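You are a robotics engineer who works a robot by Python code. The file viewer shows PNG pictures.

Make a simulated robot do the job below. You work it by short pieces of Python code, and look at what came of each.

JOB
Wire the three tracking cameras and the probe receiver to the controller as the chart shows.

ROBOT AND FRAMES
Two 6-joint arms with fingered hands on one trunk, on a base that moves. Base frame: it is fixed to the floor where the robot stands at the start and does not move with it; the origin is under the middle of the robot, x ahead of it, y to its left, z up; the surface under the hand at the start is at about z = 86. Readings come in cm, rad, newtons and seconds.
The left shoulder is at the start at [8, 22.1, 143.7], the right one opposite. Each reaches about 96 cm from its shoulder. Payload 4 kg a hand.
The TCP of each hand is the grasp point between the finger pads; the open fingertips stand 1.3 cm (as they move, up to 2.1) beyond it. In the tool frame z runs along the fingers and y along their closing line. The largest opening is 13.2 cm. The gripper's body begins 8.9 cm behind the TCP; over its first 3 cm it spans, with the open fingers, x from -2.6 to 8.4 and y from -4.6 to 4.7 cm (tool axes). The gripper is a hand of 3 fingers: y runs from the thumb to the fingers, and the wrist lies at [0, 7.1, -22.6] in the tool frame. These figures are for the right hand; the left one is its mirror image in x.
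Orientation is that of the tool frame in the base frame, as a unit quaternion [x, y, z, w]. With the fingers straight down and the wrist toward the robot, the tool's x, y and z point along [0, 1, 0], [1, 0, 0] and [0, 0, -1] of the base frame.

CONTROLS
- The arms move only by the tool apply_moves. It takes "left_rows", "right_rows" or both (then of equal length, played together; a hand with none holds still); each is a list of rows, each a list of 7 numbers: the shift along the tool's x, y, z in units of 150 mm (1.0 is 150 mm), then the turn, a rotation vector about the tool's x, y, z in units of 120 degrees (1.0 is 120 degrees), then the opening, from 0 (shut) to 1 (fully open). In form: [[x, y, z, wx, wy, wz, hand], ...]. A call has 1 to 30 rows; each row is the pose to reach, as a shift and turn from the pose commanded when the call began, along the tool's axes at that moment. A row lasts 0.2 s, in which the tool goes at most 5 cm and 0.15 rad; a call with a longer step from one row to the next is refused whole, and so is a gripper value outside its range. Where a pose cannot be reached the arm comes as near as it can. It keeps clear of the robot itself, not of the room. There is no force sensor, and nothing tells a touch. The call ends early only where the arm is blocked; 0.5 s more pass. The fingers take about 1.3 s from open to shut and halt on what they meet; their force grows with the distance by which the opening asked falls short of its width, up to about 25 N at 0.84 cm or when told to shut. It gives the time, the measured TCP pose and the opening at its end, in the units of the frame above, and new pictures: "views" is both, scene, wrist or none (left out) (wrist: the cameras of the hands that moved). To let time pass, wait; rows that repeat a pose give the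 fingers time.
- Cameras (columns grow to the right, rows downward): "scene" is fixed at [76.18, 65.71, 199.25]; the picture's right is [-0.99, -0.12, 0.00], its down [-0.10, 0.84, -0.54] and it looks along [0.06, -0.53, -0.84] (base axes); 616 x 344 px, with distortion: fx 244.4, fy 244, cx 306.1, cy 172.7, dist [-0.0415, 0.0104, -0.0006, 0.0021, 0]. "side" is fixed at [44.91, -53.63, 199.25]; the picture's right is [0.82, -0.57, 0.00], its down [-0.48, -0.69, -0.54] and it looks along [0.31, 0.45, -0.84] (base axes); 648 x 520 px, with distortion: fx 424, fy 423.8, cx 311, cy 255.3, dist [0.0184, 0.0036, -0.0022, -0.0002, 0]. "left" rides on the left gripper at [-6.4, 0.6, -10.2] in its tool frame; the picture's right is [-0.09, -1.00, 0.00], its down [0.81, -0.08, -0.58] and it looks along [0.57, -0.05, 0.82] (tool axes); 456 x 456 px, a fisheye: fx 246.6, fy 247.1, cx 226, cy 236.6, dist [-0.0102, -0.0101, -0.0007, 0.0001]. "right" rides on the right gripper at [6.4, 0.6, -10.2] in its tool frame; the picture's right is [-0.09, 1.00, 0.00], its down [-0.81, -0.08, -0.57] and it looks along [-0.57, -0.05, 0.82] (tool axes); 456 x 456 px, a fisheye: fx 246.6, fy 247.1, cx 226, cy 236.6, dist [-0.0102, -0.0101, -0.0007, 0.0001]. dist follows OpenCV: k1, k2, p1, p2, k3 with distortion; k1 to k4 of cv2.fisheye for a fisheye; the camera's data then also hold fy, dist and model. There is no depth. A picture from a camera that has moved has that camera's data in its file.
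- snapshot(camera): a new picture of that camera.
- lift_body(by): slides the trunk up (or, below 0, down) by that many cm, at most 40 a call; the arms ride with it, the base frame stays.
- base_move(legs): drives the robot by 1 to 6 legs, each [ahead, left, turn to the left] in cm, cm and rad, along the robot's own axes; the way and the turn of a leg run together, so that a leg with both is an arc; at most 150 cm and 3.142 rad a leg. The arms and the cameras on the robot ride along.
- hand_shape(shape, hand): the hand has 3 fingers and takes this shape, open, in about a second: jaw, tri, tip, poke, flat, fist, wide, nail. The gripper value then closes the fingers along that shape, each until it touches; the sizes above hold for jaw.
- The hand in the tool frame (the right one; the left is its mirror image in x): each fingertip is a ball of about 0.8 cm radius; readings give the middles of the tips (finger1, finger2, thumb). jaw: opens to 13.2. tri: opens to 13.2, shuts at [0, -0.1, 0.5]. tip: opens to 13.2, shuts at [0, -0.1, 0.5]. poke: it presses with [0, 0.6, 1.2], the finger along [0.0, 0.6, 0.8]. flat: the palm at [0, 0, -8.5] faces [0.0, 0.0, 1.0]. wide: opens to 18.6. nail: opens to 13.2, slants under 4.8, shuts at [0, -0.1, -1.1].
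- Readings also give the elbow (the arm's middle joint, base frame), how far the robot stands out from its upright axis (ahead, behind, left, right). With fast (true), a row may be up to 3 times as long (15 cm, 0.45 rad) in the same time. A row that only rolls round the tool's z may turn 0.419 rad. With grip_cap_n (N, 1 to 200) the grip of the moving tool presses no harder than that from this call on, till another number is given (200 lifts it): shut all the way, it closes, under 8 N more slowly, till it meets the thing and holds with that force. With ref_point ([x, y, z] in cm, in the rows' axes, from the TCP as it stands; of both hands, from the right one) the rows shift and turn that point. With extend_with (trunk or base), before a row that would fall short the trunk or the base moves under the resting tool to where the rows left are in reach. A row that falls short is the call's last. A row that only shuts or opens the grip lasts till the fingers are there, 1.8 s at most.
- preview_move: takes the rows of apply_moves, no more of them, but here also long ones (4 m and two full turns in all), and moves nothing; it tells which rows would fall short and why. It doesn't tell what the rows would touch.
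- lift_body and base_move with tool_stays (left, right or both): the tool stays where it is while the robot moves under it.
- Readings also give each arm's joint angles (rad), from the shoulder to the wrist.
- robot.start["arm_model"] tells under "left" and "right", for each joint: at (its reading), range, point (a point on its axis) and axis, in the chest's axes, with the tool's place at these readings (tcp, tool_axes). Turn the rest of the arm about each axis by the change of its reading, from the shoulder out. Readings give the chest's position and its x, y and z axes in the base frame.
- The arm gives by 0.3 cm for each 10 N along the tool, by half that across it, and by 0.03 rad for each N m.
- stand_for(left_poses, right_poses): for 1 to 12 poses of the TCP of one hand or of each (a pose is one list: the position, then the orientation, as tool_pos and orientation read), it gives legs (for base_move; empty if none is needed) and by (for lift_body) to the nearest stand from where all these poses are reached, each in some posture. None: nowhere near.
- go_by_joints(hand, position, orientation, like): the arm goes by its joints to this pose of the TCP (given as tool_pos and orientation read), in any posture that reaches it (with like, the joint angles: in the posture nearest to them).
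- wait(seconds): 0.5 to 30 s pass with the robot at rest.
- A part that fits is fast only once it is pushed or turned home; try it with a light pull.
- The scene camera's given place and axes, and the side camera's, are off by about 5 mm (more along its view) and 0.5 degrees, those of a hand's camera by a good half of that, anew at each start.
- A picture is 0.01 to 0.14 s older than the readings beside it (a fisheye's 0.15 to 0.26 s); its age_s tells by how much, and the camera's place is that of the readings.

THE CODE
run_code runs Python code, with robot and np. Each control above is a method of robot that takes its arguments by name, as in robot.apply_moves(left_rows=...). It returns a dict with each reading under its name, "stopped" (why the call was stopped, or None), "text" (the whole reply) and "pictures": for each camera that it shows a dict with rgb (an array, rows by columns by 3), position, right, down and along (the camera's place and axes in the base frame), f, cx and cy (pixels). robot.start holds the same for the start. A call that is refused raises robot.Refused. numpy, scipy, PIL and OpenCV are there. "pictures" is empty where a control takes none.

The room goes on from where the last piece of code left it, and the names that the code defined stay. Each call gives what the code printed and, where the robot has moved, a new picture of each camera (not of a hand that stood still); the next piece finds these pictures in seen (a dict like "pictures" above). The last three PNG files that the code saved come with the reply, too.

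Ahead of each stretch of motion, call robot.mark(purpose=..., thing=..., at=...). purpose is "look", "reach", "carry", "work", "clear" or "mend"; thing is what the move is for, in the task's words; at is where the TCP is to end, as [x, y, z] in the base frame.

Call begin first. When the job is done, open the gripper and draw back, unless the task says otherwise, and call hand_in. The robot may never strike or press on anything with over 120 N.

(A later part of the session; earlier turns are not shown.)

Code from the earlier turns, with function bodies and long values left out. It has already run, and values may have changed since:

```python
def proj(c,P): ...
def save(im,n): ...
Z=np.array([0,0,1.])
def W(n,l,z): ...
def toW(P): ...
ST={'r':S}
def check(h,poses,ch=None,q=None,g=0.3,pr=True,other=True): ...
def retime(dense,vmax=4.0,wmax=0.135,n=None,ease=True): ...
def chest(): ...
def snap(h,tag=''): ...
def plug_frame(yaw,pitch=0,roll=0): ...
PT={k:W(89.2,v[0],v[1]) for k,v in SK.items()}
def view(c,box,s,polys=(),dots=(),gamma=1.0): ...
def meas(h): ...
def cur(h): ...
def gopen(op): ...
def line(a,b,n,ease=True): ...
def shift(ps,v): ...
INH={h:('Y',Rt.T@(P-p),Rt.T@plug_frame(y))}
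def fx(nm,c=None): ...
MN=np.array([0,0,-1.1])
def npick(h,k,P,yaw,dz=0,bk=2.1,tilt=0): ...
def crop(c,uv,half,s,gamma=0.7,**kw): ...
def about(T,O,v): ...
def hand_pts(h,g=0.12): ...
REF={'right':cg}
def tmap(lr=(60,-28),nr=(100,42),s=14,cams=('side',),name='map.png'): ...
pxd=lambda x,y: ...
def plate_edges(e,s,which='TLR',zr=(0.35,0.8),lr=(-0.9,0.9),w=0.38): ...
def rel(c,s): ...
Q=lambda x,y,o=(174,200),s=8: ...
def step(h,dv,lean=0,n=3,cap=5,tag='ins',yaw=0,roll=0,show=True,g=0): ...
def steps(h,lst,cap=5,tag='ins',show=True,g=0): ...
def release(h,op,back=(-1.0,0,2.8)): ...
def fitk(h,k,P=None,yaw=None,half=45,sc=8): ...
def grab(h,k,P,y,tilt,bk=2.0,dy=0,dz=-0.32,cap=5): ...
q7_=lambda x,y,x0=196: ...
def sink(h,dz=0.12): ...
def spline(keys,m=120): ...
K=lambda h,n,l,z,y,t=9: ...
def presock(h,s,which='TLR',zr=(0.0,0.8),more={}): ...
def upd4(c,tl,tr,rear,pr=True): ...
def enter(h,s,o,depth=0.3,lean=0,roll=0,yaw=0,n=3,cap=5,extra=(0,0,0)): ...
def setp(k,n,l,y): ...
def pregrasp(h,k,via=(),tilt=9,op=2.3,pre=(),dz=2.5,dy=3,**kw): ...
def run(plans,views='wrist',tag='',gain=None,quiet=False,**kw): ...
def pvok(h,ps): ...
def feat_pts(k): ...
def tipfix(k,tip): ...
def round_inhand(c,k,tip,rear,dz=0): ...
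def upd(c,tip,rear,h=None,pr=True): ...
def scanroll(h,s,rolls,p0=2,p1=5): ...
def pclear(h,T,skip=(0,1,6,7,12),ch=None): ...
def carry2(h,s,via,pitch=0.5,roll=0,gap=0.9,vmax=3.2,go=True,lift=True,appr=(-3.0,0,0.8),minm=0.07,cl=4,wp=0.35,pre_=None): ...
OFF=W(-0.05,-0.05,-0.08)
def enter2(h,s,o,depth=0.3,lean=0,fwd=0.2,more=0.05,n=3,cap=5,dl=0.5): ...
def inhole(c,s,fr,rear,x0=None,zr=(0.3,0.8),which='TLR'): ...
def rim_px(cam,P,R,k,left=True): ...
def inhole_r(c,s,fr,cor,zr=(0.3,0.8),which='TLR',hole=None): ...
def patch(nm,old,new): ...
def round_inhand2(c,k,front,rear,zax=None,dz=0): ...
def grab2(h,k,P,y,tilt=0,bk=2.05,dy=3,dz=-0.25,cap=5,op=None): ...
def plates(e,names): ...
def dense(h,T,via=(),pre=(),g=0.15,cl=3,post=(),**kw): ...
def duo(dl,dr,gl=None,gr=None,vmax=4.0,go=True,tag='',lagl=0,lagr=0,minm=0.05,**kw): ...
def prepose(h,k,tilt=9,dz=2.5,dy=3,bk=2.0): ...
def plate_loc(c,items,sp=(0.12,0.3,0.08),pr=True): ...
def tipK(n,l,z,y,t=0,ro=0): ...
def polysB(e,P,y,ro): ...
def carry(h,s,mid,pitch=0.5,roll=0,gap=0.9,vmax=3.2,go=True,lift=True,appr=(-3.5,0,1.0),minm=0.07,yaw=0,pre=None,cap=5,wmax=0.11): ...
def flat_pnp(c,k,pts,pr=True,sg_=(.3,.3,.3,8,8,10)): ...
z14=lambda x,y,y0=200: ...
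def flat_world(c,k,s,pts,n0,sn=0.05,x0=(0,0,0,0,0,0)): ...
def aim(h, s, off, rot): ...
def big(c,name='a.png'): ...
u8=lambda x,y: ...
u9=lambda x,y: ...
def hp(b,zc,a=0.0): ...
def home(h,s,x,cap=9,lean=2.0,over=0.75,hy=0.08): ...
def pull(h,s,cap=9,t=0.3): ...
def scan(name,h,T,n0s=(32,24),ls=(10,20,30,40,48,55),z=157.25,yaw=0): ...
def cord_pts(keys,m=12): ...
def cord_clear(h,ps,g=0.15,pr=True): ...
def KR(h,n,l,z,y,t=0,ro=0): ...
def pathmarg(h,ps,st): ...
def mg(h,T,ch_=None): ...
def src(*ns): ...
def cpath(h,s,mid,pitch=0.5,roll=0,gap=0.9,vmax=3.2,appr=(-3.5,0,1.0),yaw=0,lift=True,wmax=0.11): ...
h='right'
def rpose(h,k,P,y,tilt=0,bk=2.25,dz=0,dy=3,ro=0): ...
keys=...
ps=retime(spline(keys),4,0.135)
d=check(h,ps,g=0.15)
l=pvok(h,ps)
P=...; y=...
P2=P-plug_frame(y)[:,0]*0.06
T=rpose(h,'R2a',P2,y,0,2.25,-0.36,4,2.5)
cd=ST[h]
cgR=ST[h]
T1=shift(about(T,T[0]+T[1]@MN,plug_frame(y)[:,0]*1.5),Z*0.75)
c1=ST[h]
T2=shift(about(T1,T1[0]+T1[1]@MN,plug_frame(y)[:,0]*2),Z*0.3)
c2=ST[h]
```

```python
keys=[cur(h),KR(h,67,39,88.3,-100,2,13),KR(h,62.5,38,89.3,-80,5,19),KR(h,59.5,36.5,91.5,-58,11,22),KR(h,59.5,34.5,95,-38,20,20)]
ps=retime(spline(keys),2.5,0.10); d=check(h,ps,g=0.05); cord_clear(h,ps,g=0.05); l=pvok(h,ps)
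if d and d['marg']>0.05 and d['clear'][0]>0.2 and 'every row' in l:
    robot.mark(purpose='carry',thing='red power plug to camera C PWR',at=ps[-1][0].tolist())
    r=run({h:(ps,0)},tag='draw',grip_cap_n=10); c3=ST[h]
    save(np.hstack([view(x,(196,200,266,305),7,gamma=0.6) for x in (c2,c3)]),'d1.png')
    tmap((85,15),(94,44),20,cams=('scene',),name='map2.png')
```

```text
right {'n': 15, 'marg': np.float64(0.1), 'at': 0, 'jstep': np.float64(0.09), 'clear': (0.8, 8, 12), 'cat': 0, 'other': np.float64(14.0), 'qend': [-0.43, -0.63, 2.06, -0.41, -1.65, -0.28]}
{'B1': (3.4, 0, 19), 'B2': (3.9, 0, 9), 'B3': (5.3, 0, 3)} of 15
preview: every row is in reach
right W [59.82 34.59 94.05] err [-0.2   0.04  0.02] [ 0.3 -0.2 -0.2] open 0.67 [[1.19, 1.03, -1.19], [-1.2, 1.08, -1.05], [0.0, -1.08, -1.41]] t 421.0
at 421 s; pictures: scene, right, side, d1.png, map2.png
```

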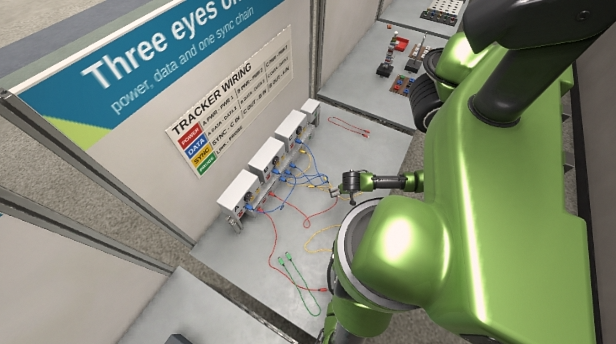

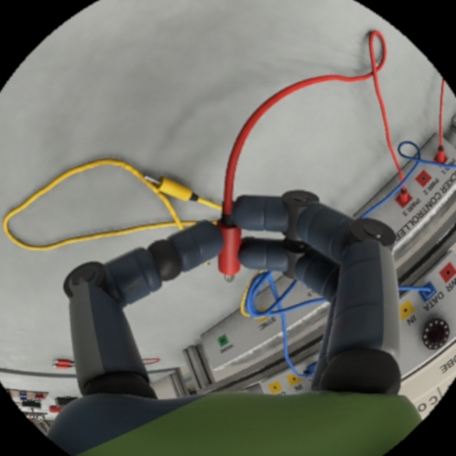

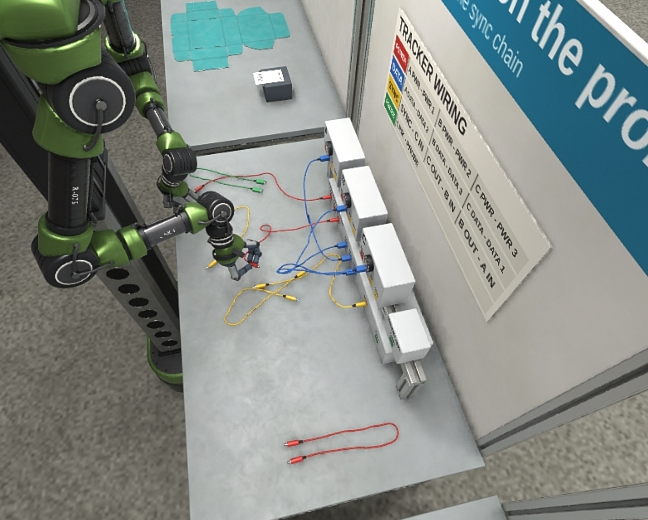

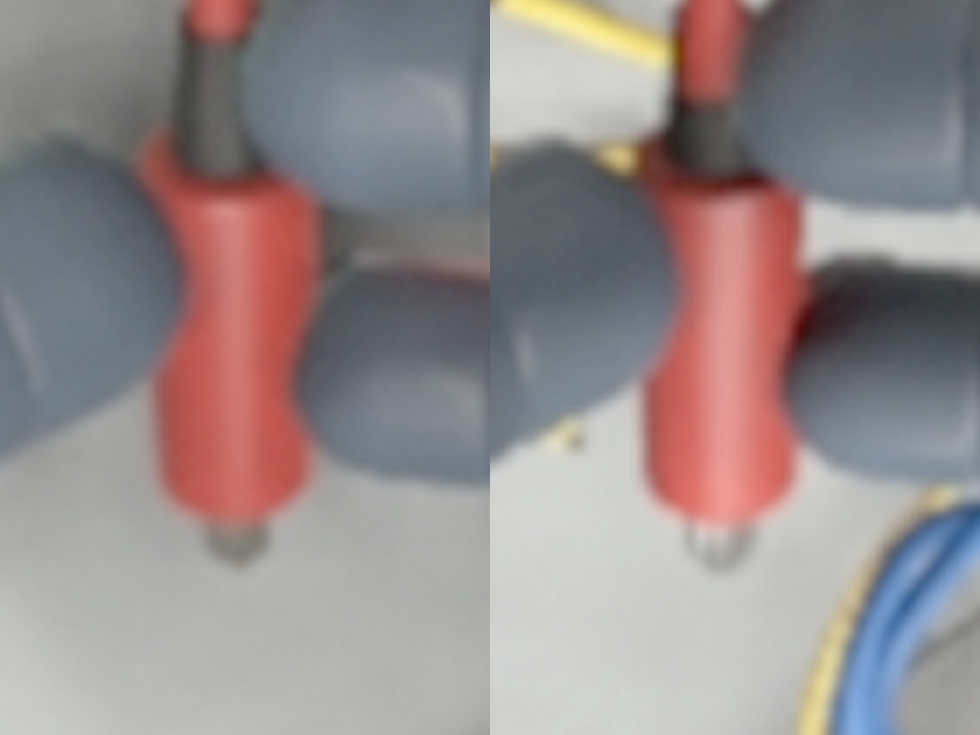

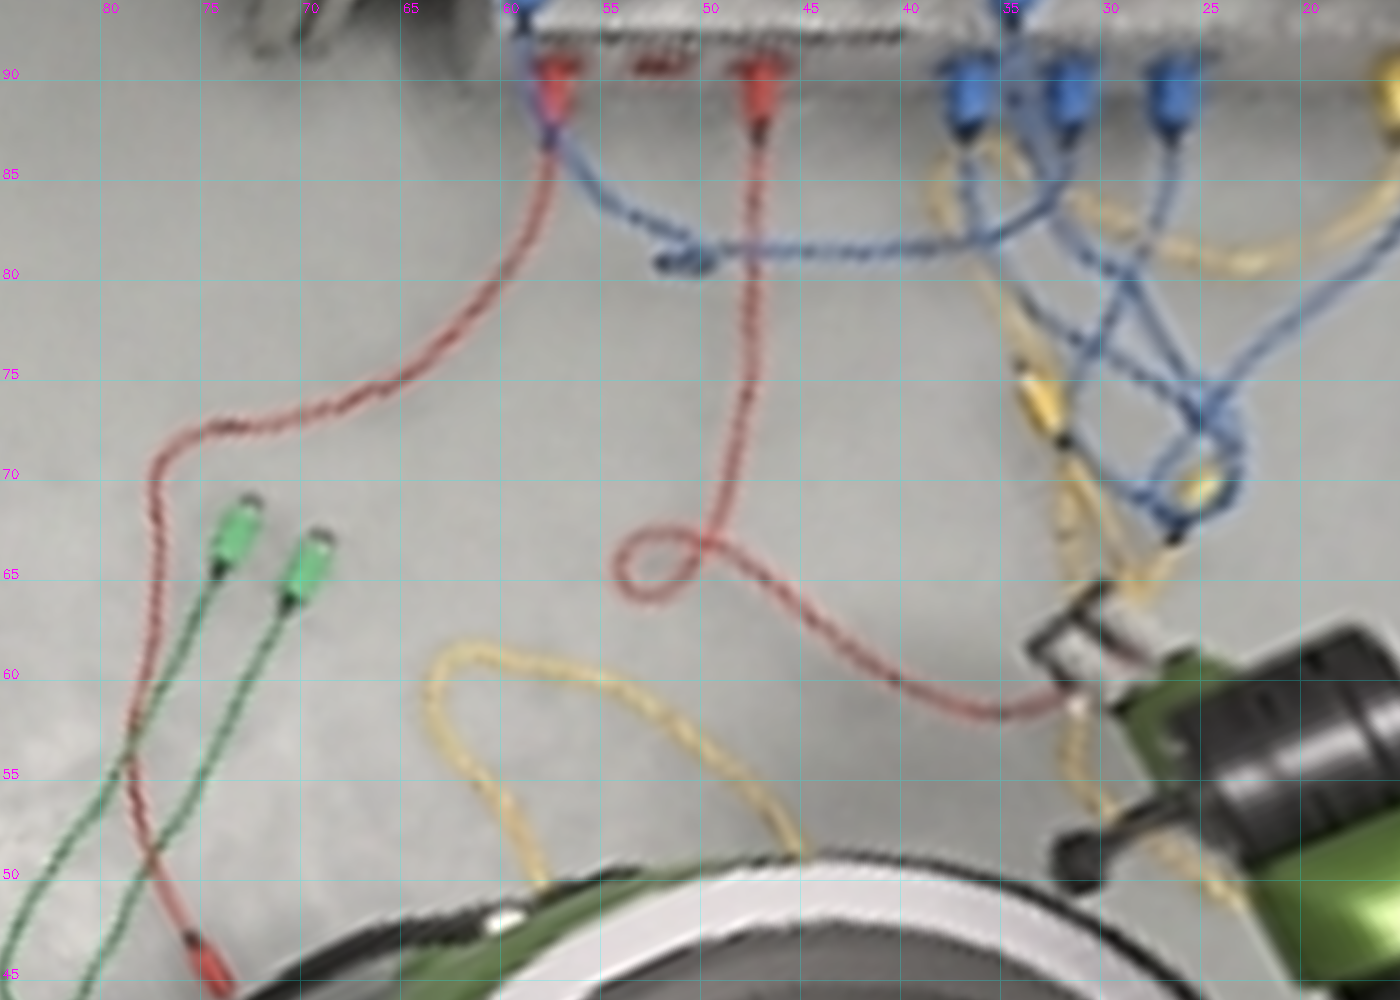

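```python
keys=[cur(h),KR(h,61.5,32.5,99,-25,27,15),KR(h,67,30,103,-15,27,9),KR(h,75,27.8,104.8,-8,18,4)]
ps=retime(spline(keys),2.5,0.10); d=check(h,ps,g=0.05); cord_clear(h,ps,g=0.05); l=pvok(h,ps)
if d and d['marg']>0.05 and d['clear'][0]>0.2 and 'every row' in l:
    robot.mark(purpose='carry',thing='red power plug to camera C PWR',at=ps[-1][0].tolist())
    r=run({h:(ps,0)},tag='draw',grip_cap_n=10); c4=ST[h]
    save(np.hstack([view(x,(196,200,266,305),7,gamma=0.6) for x in (c3,c4)]),'d1.png')
    tmap((85,15),(94,44),20,cams=('scene',),name='map2.png')
```

```text
right {'n': 11, 'marg': np.float64(0.34), 'at': 10, 'jstep': np.float64(0.15), 'clear': (8.2, 8, 12), 'cat': 0, 'other': np.float64(14.1), 'qend': [-0.06, -0.23, 2.08, -0.68, -1.67, -1.38]}
{'B1': (5.9, 1, 6), 'B2': (4.4, 10, 12), 'B3': (16.6, 10, 6)} of 11
preview: every row is in reach
right W [ 75.27  27.79 103.65] err [-0.08 -0.03 -0.11] [-0.1  0.  -0. ] open 0.67 [[1.13, 0.94, -1.07], [-1.15, 1.06, -1.09], [0.0, -1.08, -1.41]] t 423.7
at 424 s; pictures: scene, right, side, d1.png, map2.png
```

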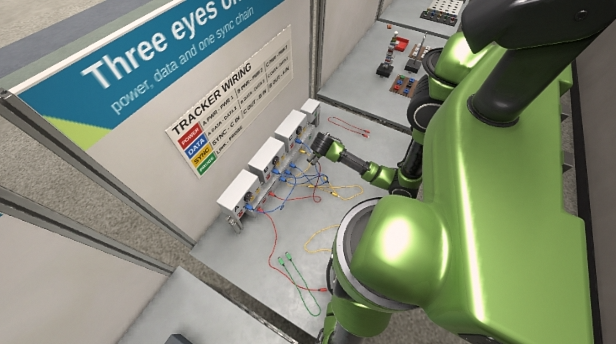

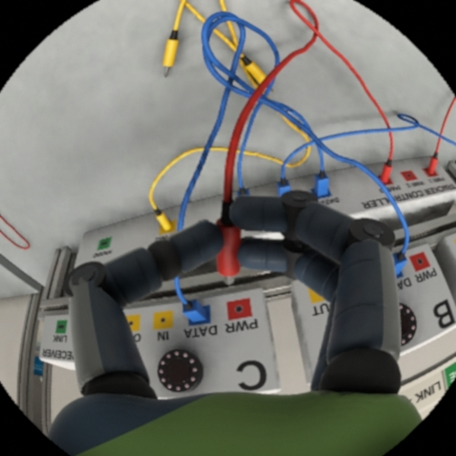

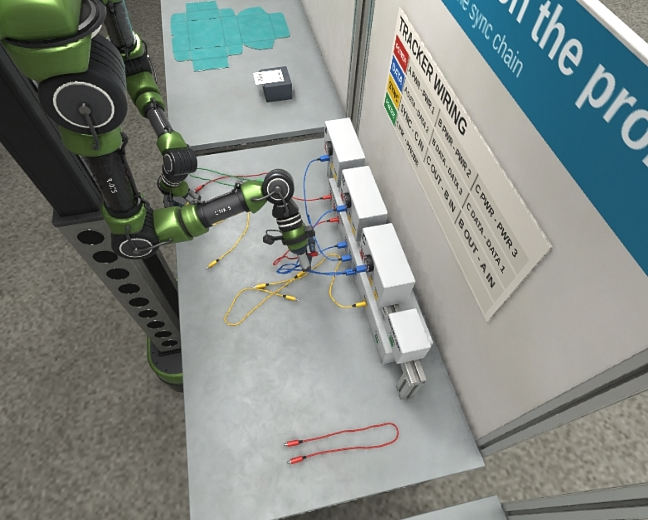

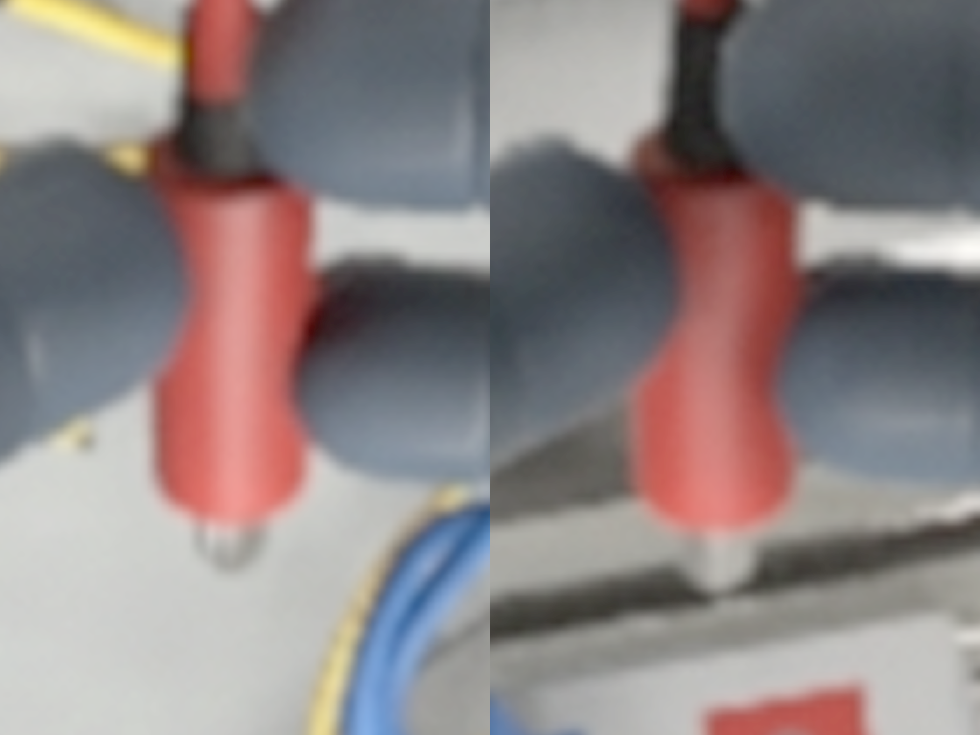

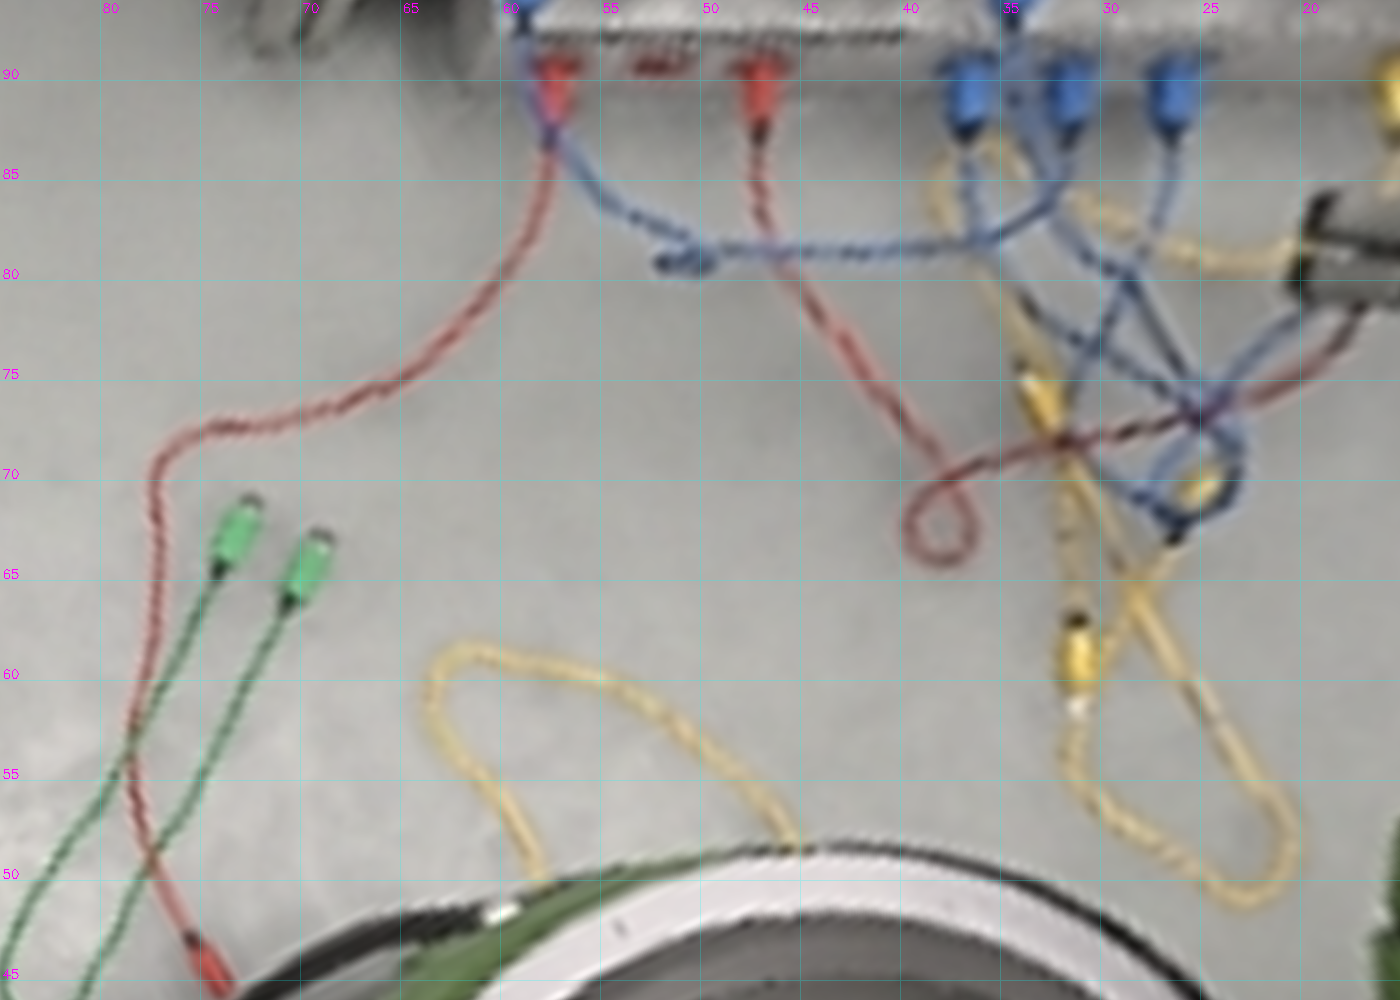

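```python
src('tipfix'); INH0=INH['right']
im=np.hstack([view(x,(206,200,256,295),14,gamma=0.7) for x in (c3,c4)]); save(im,'a.png')
e1=fx('side',snap('side')); e2=fx('scene',snap('scene'))
save(np.hstack([crop(e1,proj(e1,W(74,34,94)),45,10,gamma=0.8),crop(e2,proj(e2,W(74,34,94)),30,15,gamma=0.8)]),'b.png')
```

```text
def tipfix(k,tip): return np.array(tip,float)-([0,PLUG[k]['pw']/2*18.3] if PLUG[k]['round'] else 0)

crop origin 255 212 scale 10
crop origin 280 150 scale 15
at 424 s; pictures: a.png, b.png
```

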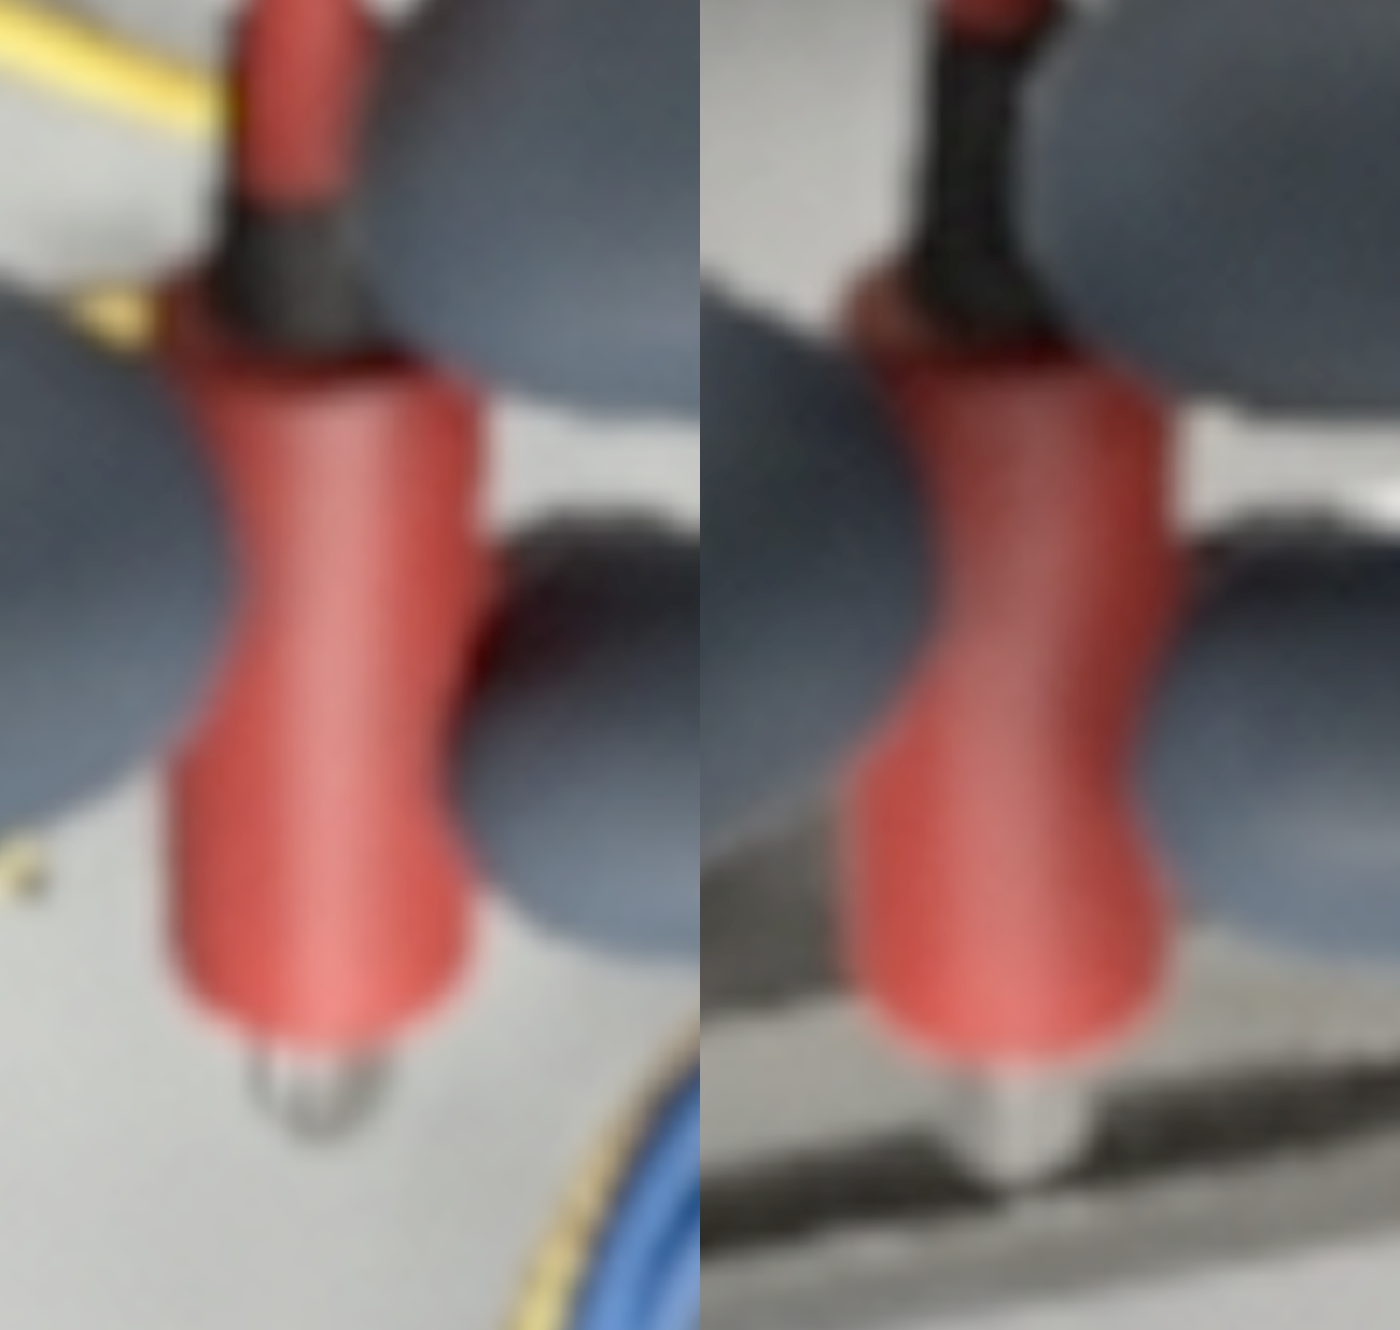

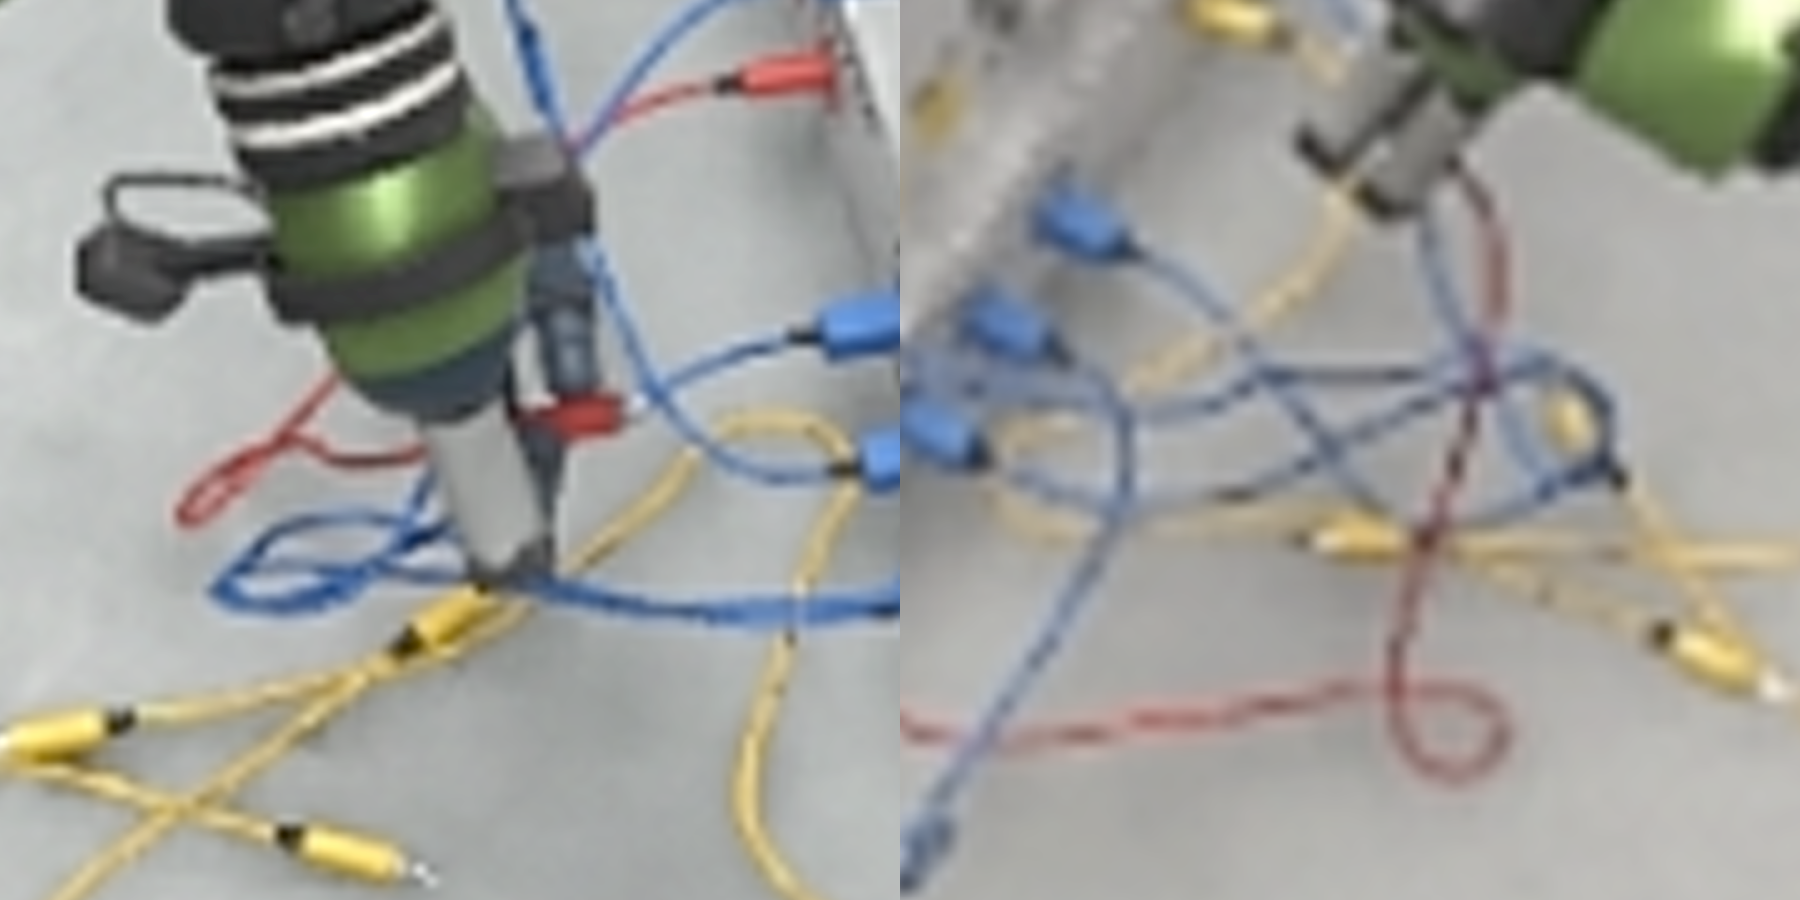

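```python
INH['right']=INH0; upd(c3,z14(322,1143),z14(325,376)); upd(c4,z14(314,1187),z14(310,362))
k_,Pt_,Rp_=INH[h]; print(Pt_.round(2),Rp_[:,0].round(3))
ok=carry(h,'CPWR',[],pitch=10,roll=0,appr=(-3.2,0.5,0.9),lift=False,cap=11,vmax=2.2,gap=0.8)
if ok: c=presock(h,'CPWR')
```

```text
in hand: fwd 0.02 left 0.05 yaw -0.5 pitch 0.2
in hand: fwd 0.01 left -0.04 yaw 0.1 pitch 4.9
[-0.75 -0.1  -1.09] [-0.992 -0.081 -0.094]
right {'n': 8, 'marg': np.float64(0.34), 'at': 1, 'jstep': np.float64(0.1), 'clear': (0.6, 4, 18), 'cat': 7, 'other': np.float64(18.2), 'qend': [0.02, 0.13, 1.65, -0.65, -1.61, -1.73]}
at face (-0.0, 4, 18, 0.4) lean 4.6
preview: every row is in reach
right W [ 85.61  25.83 101.41] err [-0.03  0.03 -0.01] [-0.   0.4  0.1] open 0.63 [[1.13, 0.94, -1.07], [-1.15, 1.06, -1.09], [0.0, -1.08, -1.41]] t 425.7
loc-cmd [-0.03  0.04 -0.  ] loc-meas [-0.02  0.02  0.  ] res {'T': -0.01, 'L': -0.02, 'R': -0.02}
tip-socket [-0.79  0.11  0.05] yaw 0.1 pitch 9.6 roll -0.0 lean 4.2
at 426 s; pictures: scene, right, side, d1.png
```

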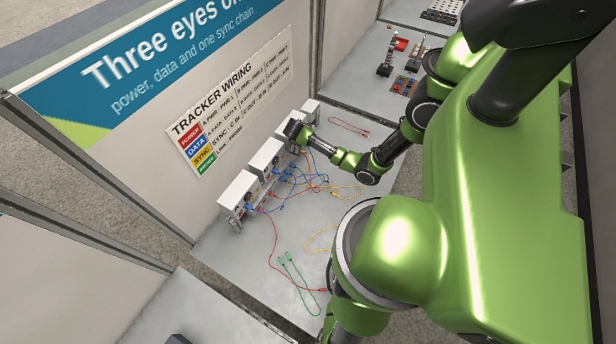

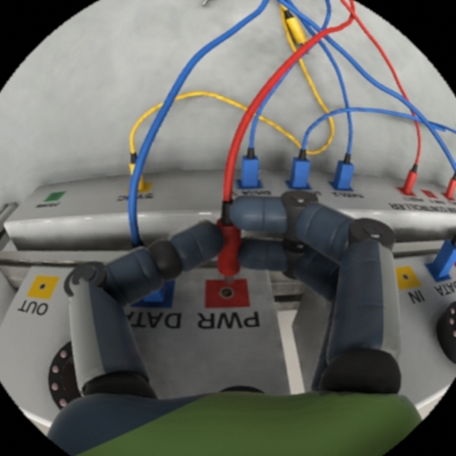

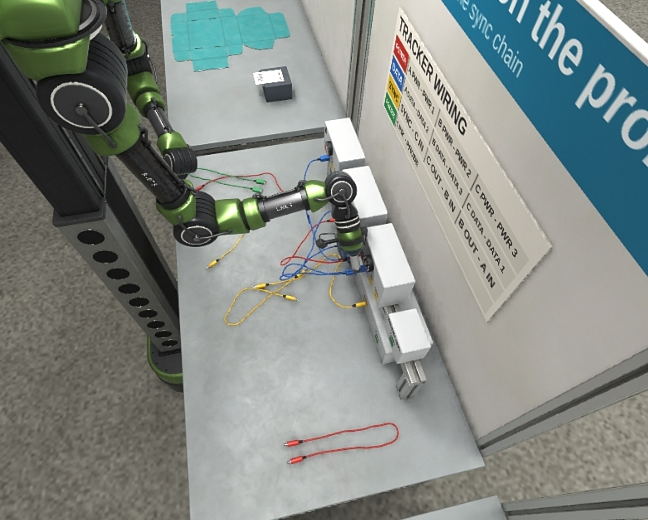

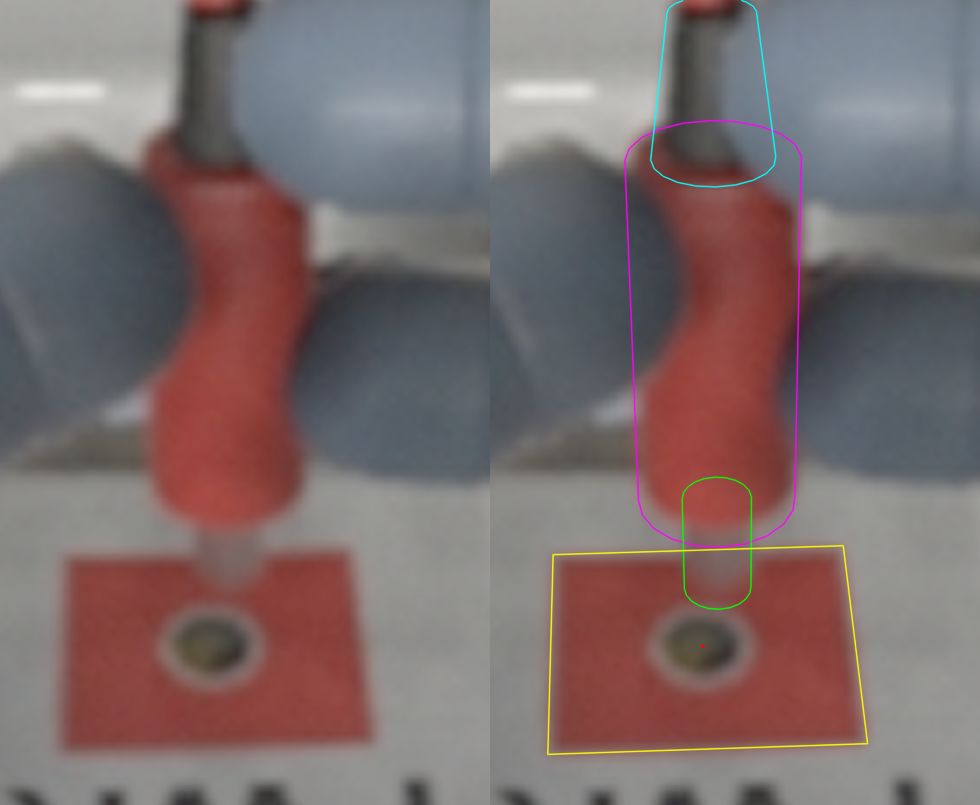

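```python
upd(c,q7_(229,592),q7_(221,178)); o=rel(c,'CPWR')
c=enter(h,'CPWR',o,depth=0.35,lean=2,n=3,cap=11)
```

```text
in hand: fwd -0.02 left -0.02 yaw 0.7 pitch 0.2
tip-socket [-0.81  0.13  0.06] yaw 0.8 pitch 9.8 roll -0.1 lean 4.2
clear (-0.2, 4, 18, 0.43)
right W [ 86.45  25.67 101.35] err [-0.39 -0.02  0.09] [-0.1 -0.1 -0.1] open 0.61 [[1.15, 1.03, -1.05], [-1.15, 1.06, -1.09], [0.01, -1.01, -1.5]] t 426.9
at 427 s; pictures: scene, right, side, d1.png
```

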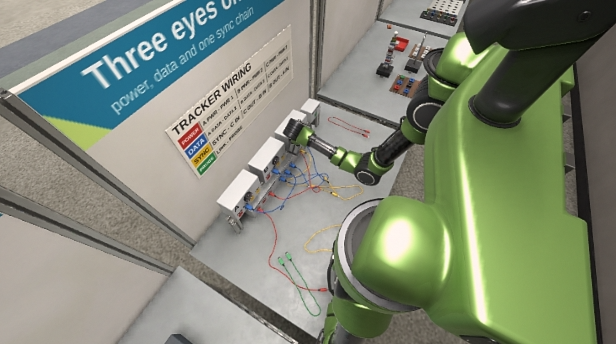

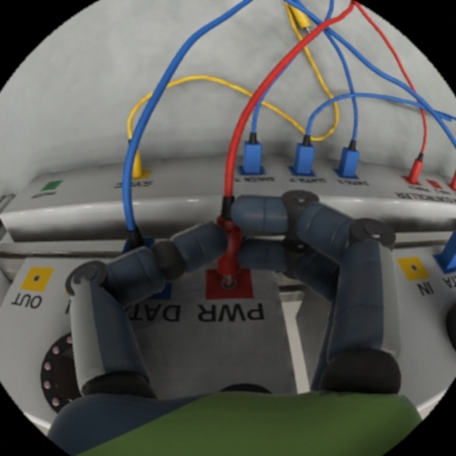

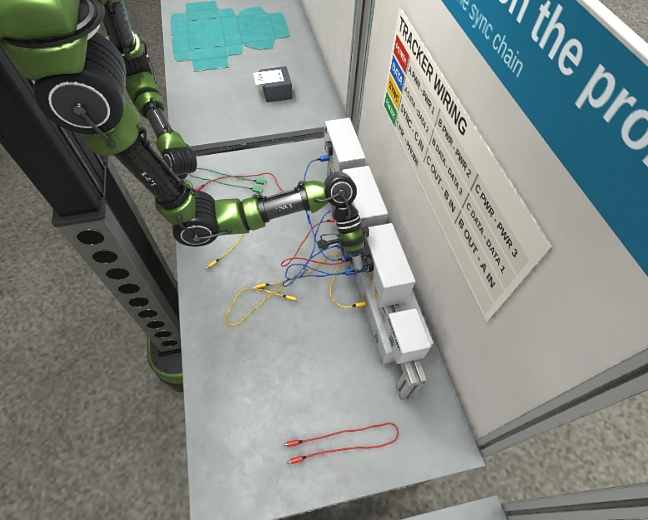

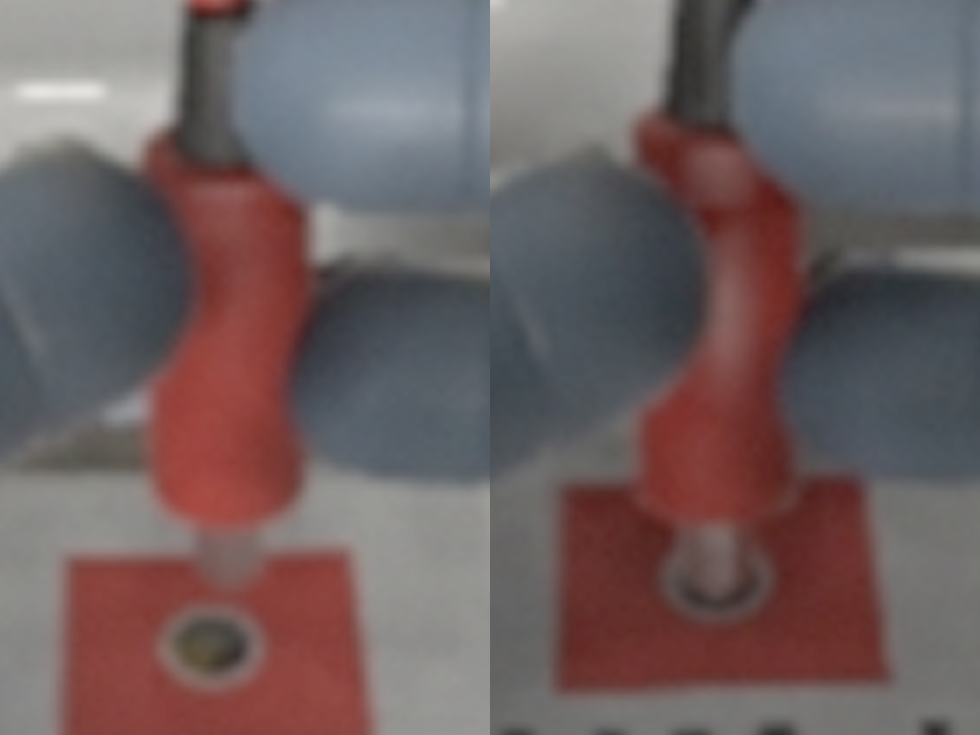

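```python
x=inhole(c,'CPWR',(718,527),(712,134)); big(c)
```

```text
loc-cmd [-0.37  0.05  0.05] loc-meas [ 0.02  0.08 -0.04] res {'T': -0.0, 'L': 0.0, 'R': 0.0}
gap 0.62 yaw -0.3 pitch 30.4 res [ 0.2 -0.9 -0.   0.8] mid in tool [-1.11 -0.14 -0.44] was [-0.73 -0.11 -1.09] grip off axis [ 0.01 -1.33]
at 427 s; pictures: d2.png, a.png
```

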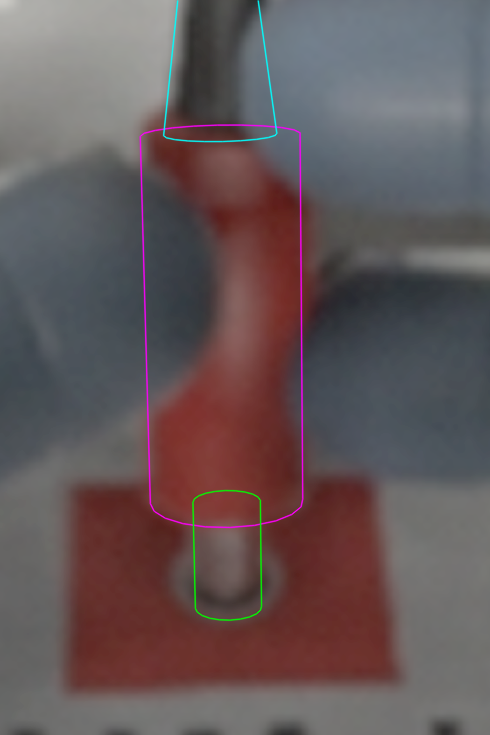

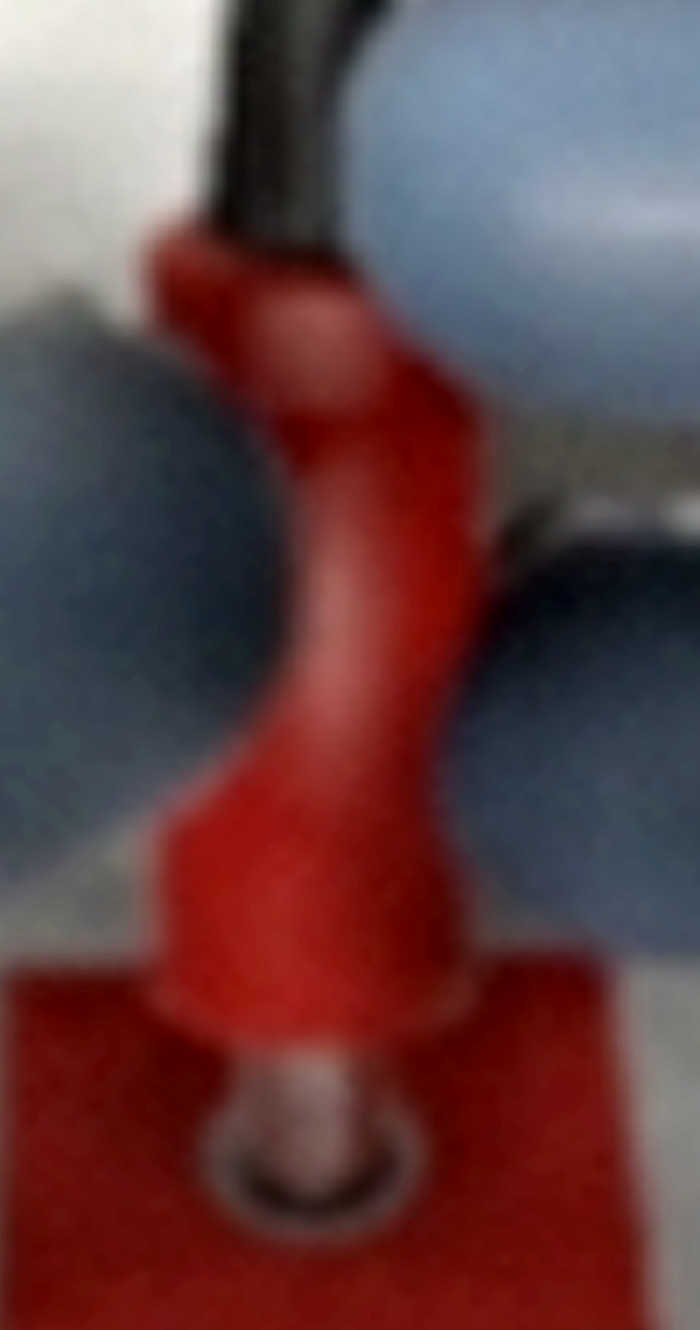

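```python
robot.mark(purpose='work',thing='level the red power plug in camera C PWR',at=(cur(h)[0]+W(-0.3,0,0.55)).tolist())
c=steps(h,[((-0.17,0,0.15),0,2),((-0.13,0,0.4),0,3)],cap=11); big(c)
```

```text
clear (0.0, 4, 15, 0.42)
right W [ 86.4   25.69 101.54] err [-0.14  0.   -0.27] [ 0.1  0.  -0.1] open 0.48 [[1.26, 0.83, -1.1], [-1.15, 1.06, -1.09], [0.04, -1.08, -1.29]] t 428.6
at 429 s; pictures: scene, right, side, d1.png, a.png
```

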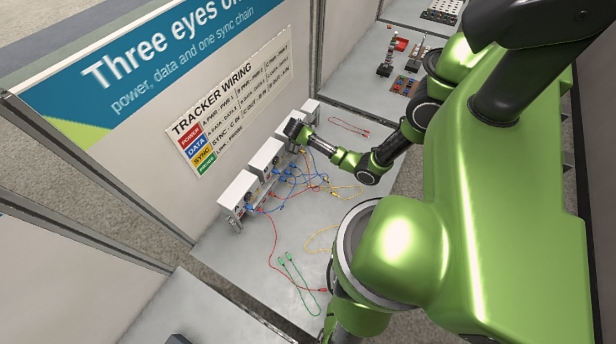

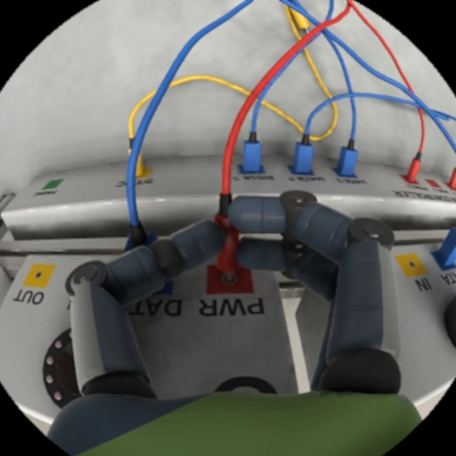

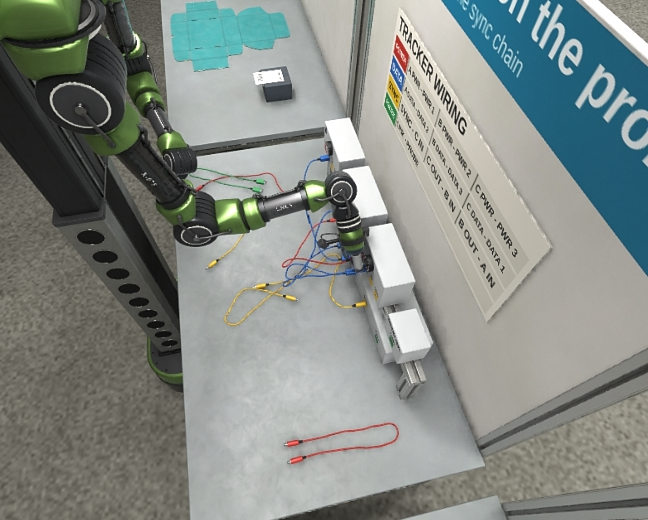

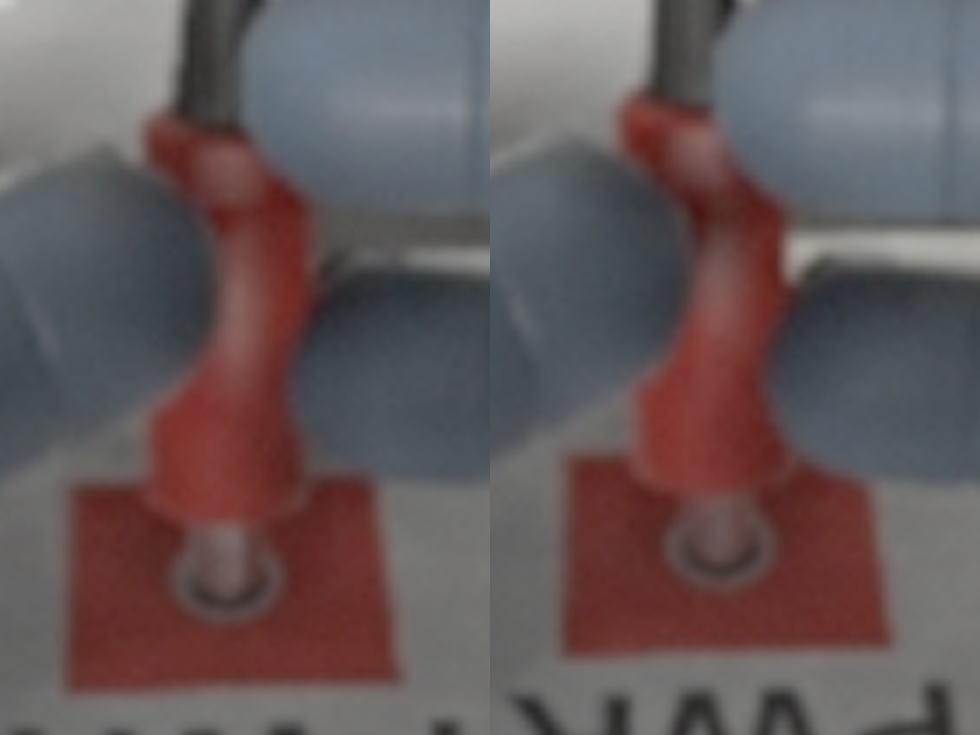

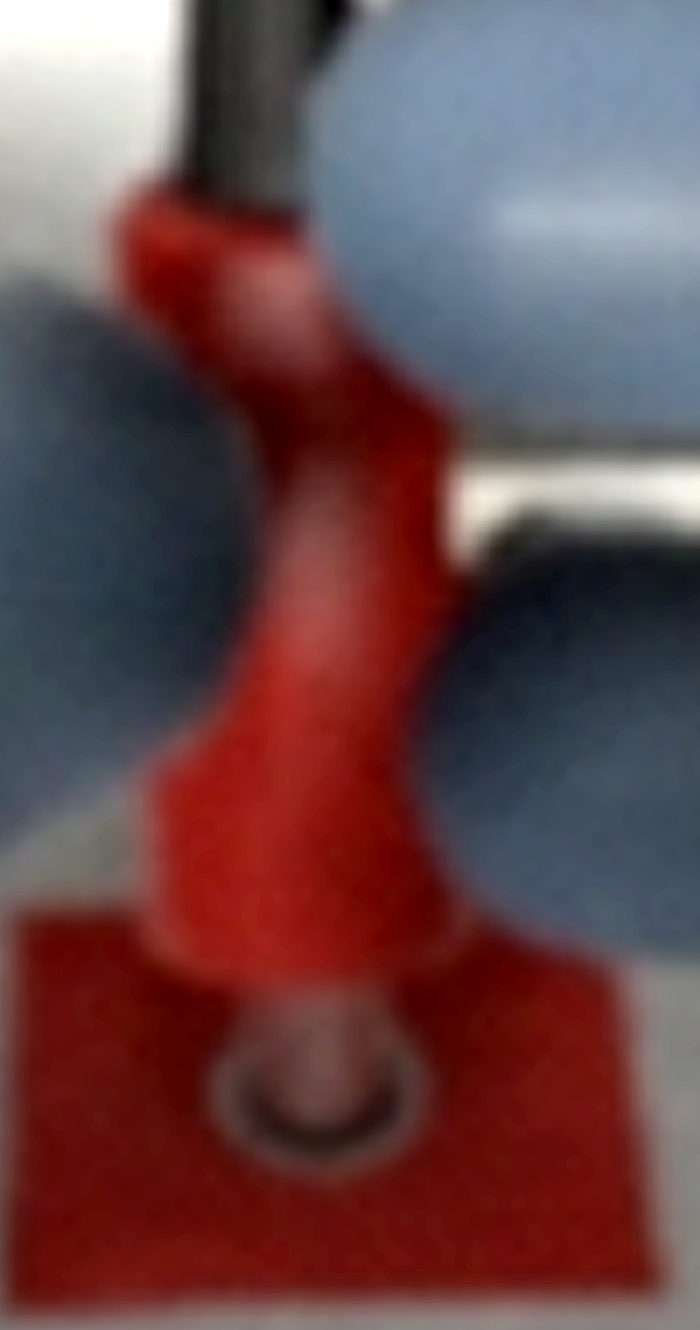

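```python
m=meas(h); hp_,hr_=hand_pts(h,0.03); Pw=toW(hp_@m[1].T+m[0]); print([(i,Pw[i].round(1).tolist(),float(hr_[i])) for i in (6,7,8,9,12,13,14,15,16,17,18,19)])
e=plate_loc(c,{'CPWR':dict(which='TLR',zr=(0.3,0.8))})
circ=lambda n_:np.array([W(n_,19.4+2.1*np.cos(a),108.65+2.1*np.sin(a)) for a in np.linspace(0,2*np.pi,40)])
save(np.hstack([view(c,(20,220,240,440),4,gamma=0.7),view(c,(20,220,240,440),4,gamma=0.7,polys=[(proj(e,circ(87.6)),(255,0,0)),(proj(e,circ(89.24)),(0,255,0))])]),'a.png')
e1=fx('side',snap('side')); e2=fx('scene',snap('scene'))
save(np.hstack([crop(e1,proj(e1,W(86,23,105)),36,12,gamma=0.8),crop(e2,proj(e2,W(86,23,105)),24,18,gamma=0.8)]),'b.png')
```

```text
[(6, [87.4, 26.8, 102.8], 0.8), (7, [87.1, 28.7, 103.6], 0.85), (8, [86.9, 29.5, 105.1], 0.95), (9, [86.6, 30.3, 106.7], 1.05), (12, [86.4, 24.6, 102.7], 0.87), (13, [86.4, 22.8, 103.9], 0.85), (14, [86.4, 21.2, 104.9], 1.0), (15, [86.4, 19.6, 105.8], 1.1), (16, [86.1, 20.9, 107.7], 1.05), (17, [85.8, 22.2, 109.7], 1.4), (18, [85.4, 22.8, 112.4], 2.8), (19, [85.0, 27.6, 112.5], 2.8)]
loc-cmd [-0.01  0.02 -0.24] loc-meas [0.12 0.02 0.04] res {'T': -0.01, 'L': -0.0, 'R': -0.0}
crop origin 317 224 scale 12
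crop origin 276 118 scale 18
at 429 s; pictures: a.png, b.png
```

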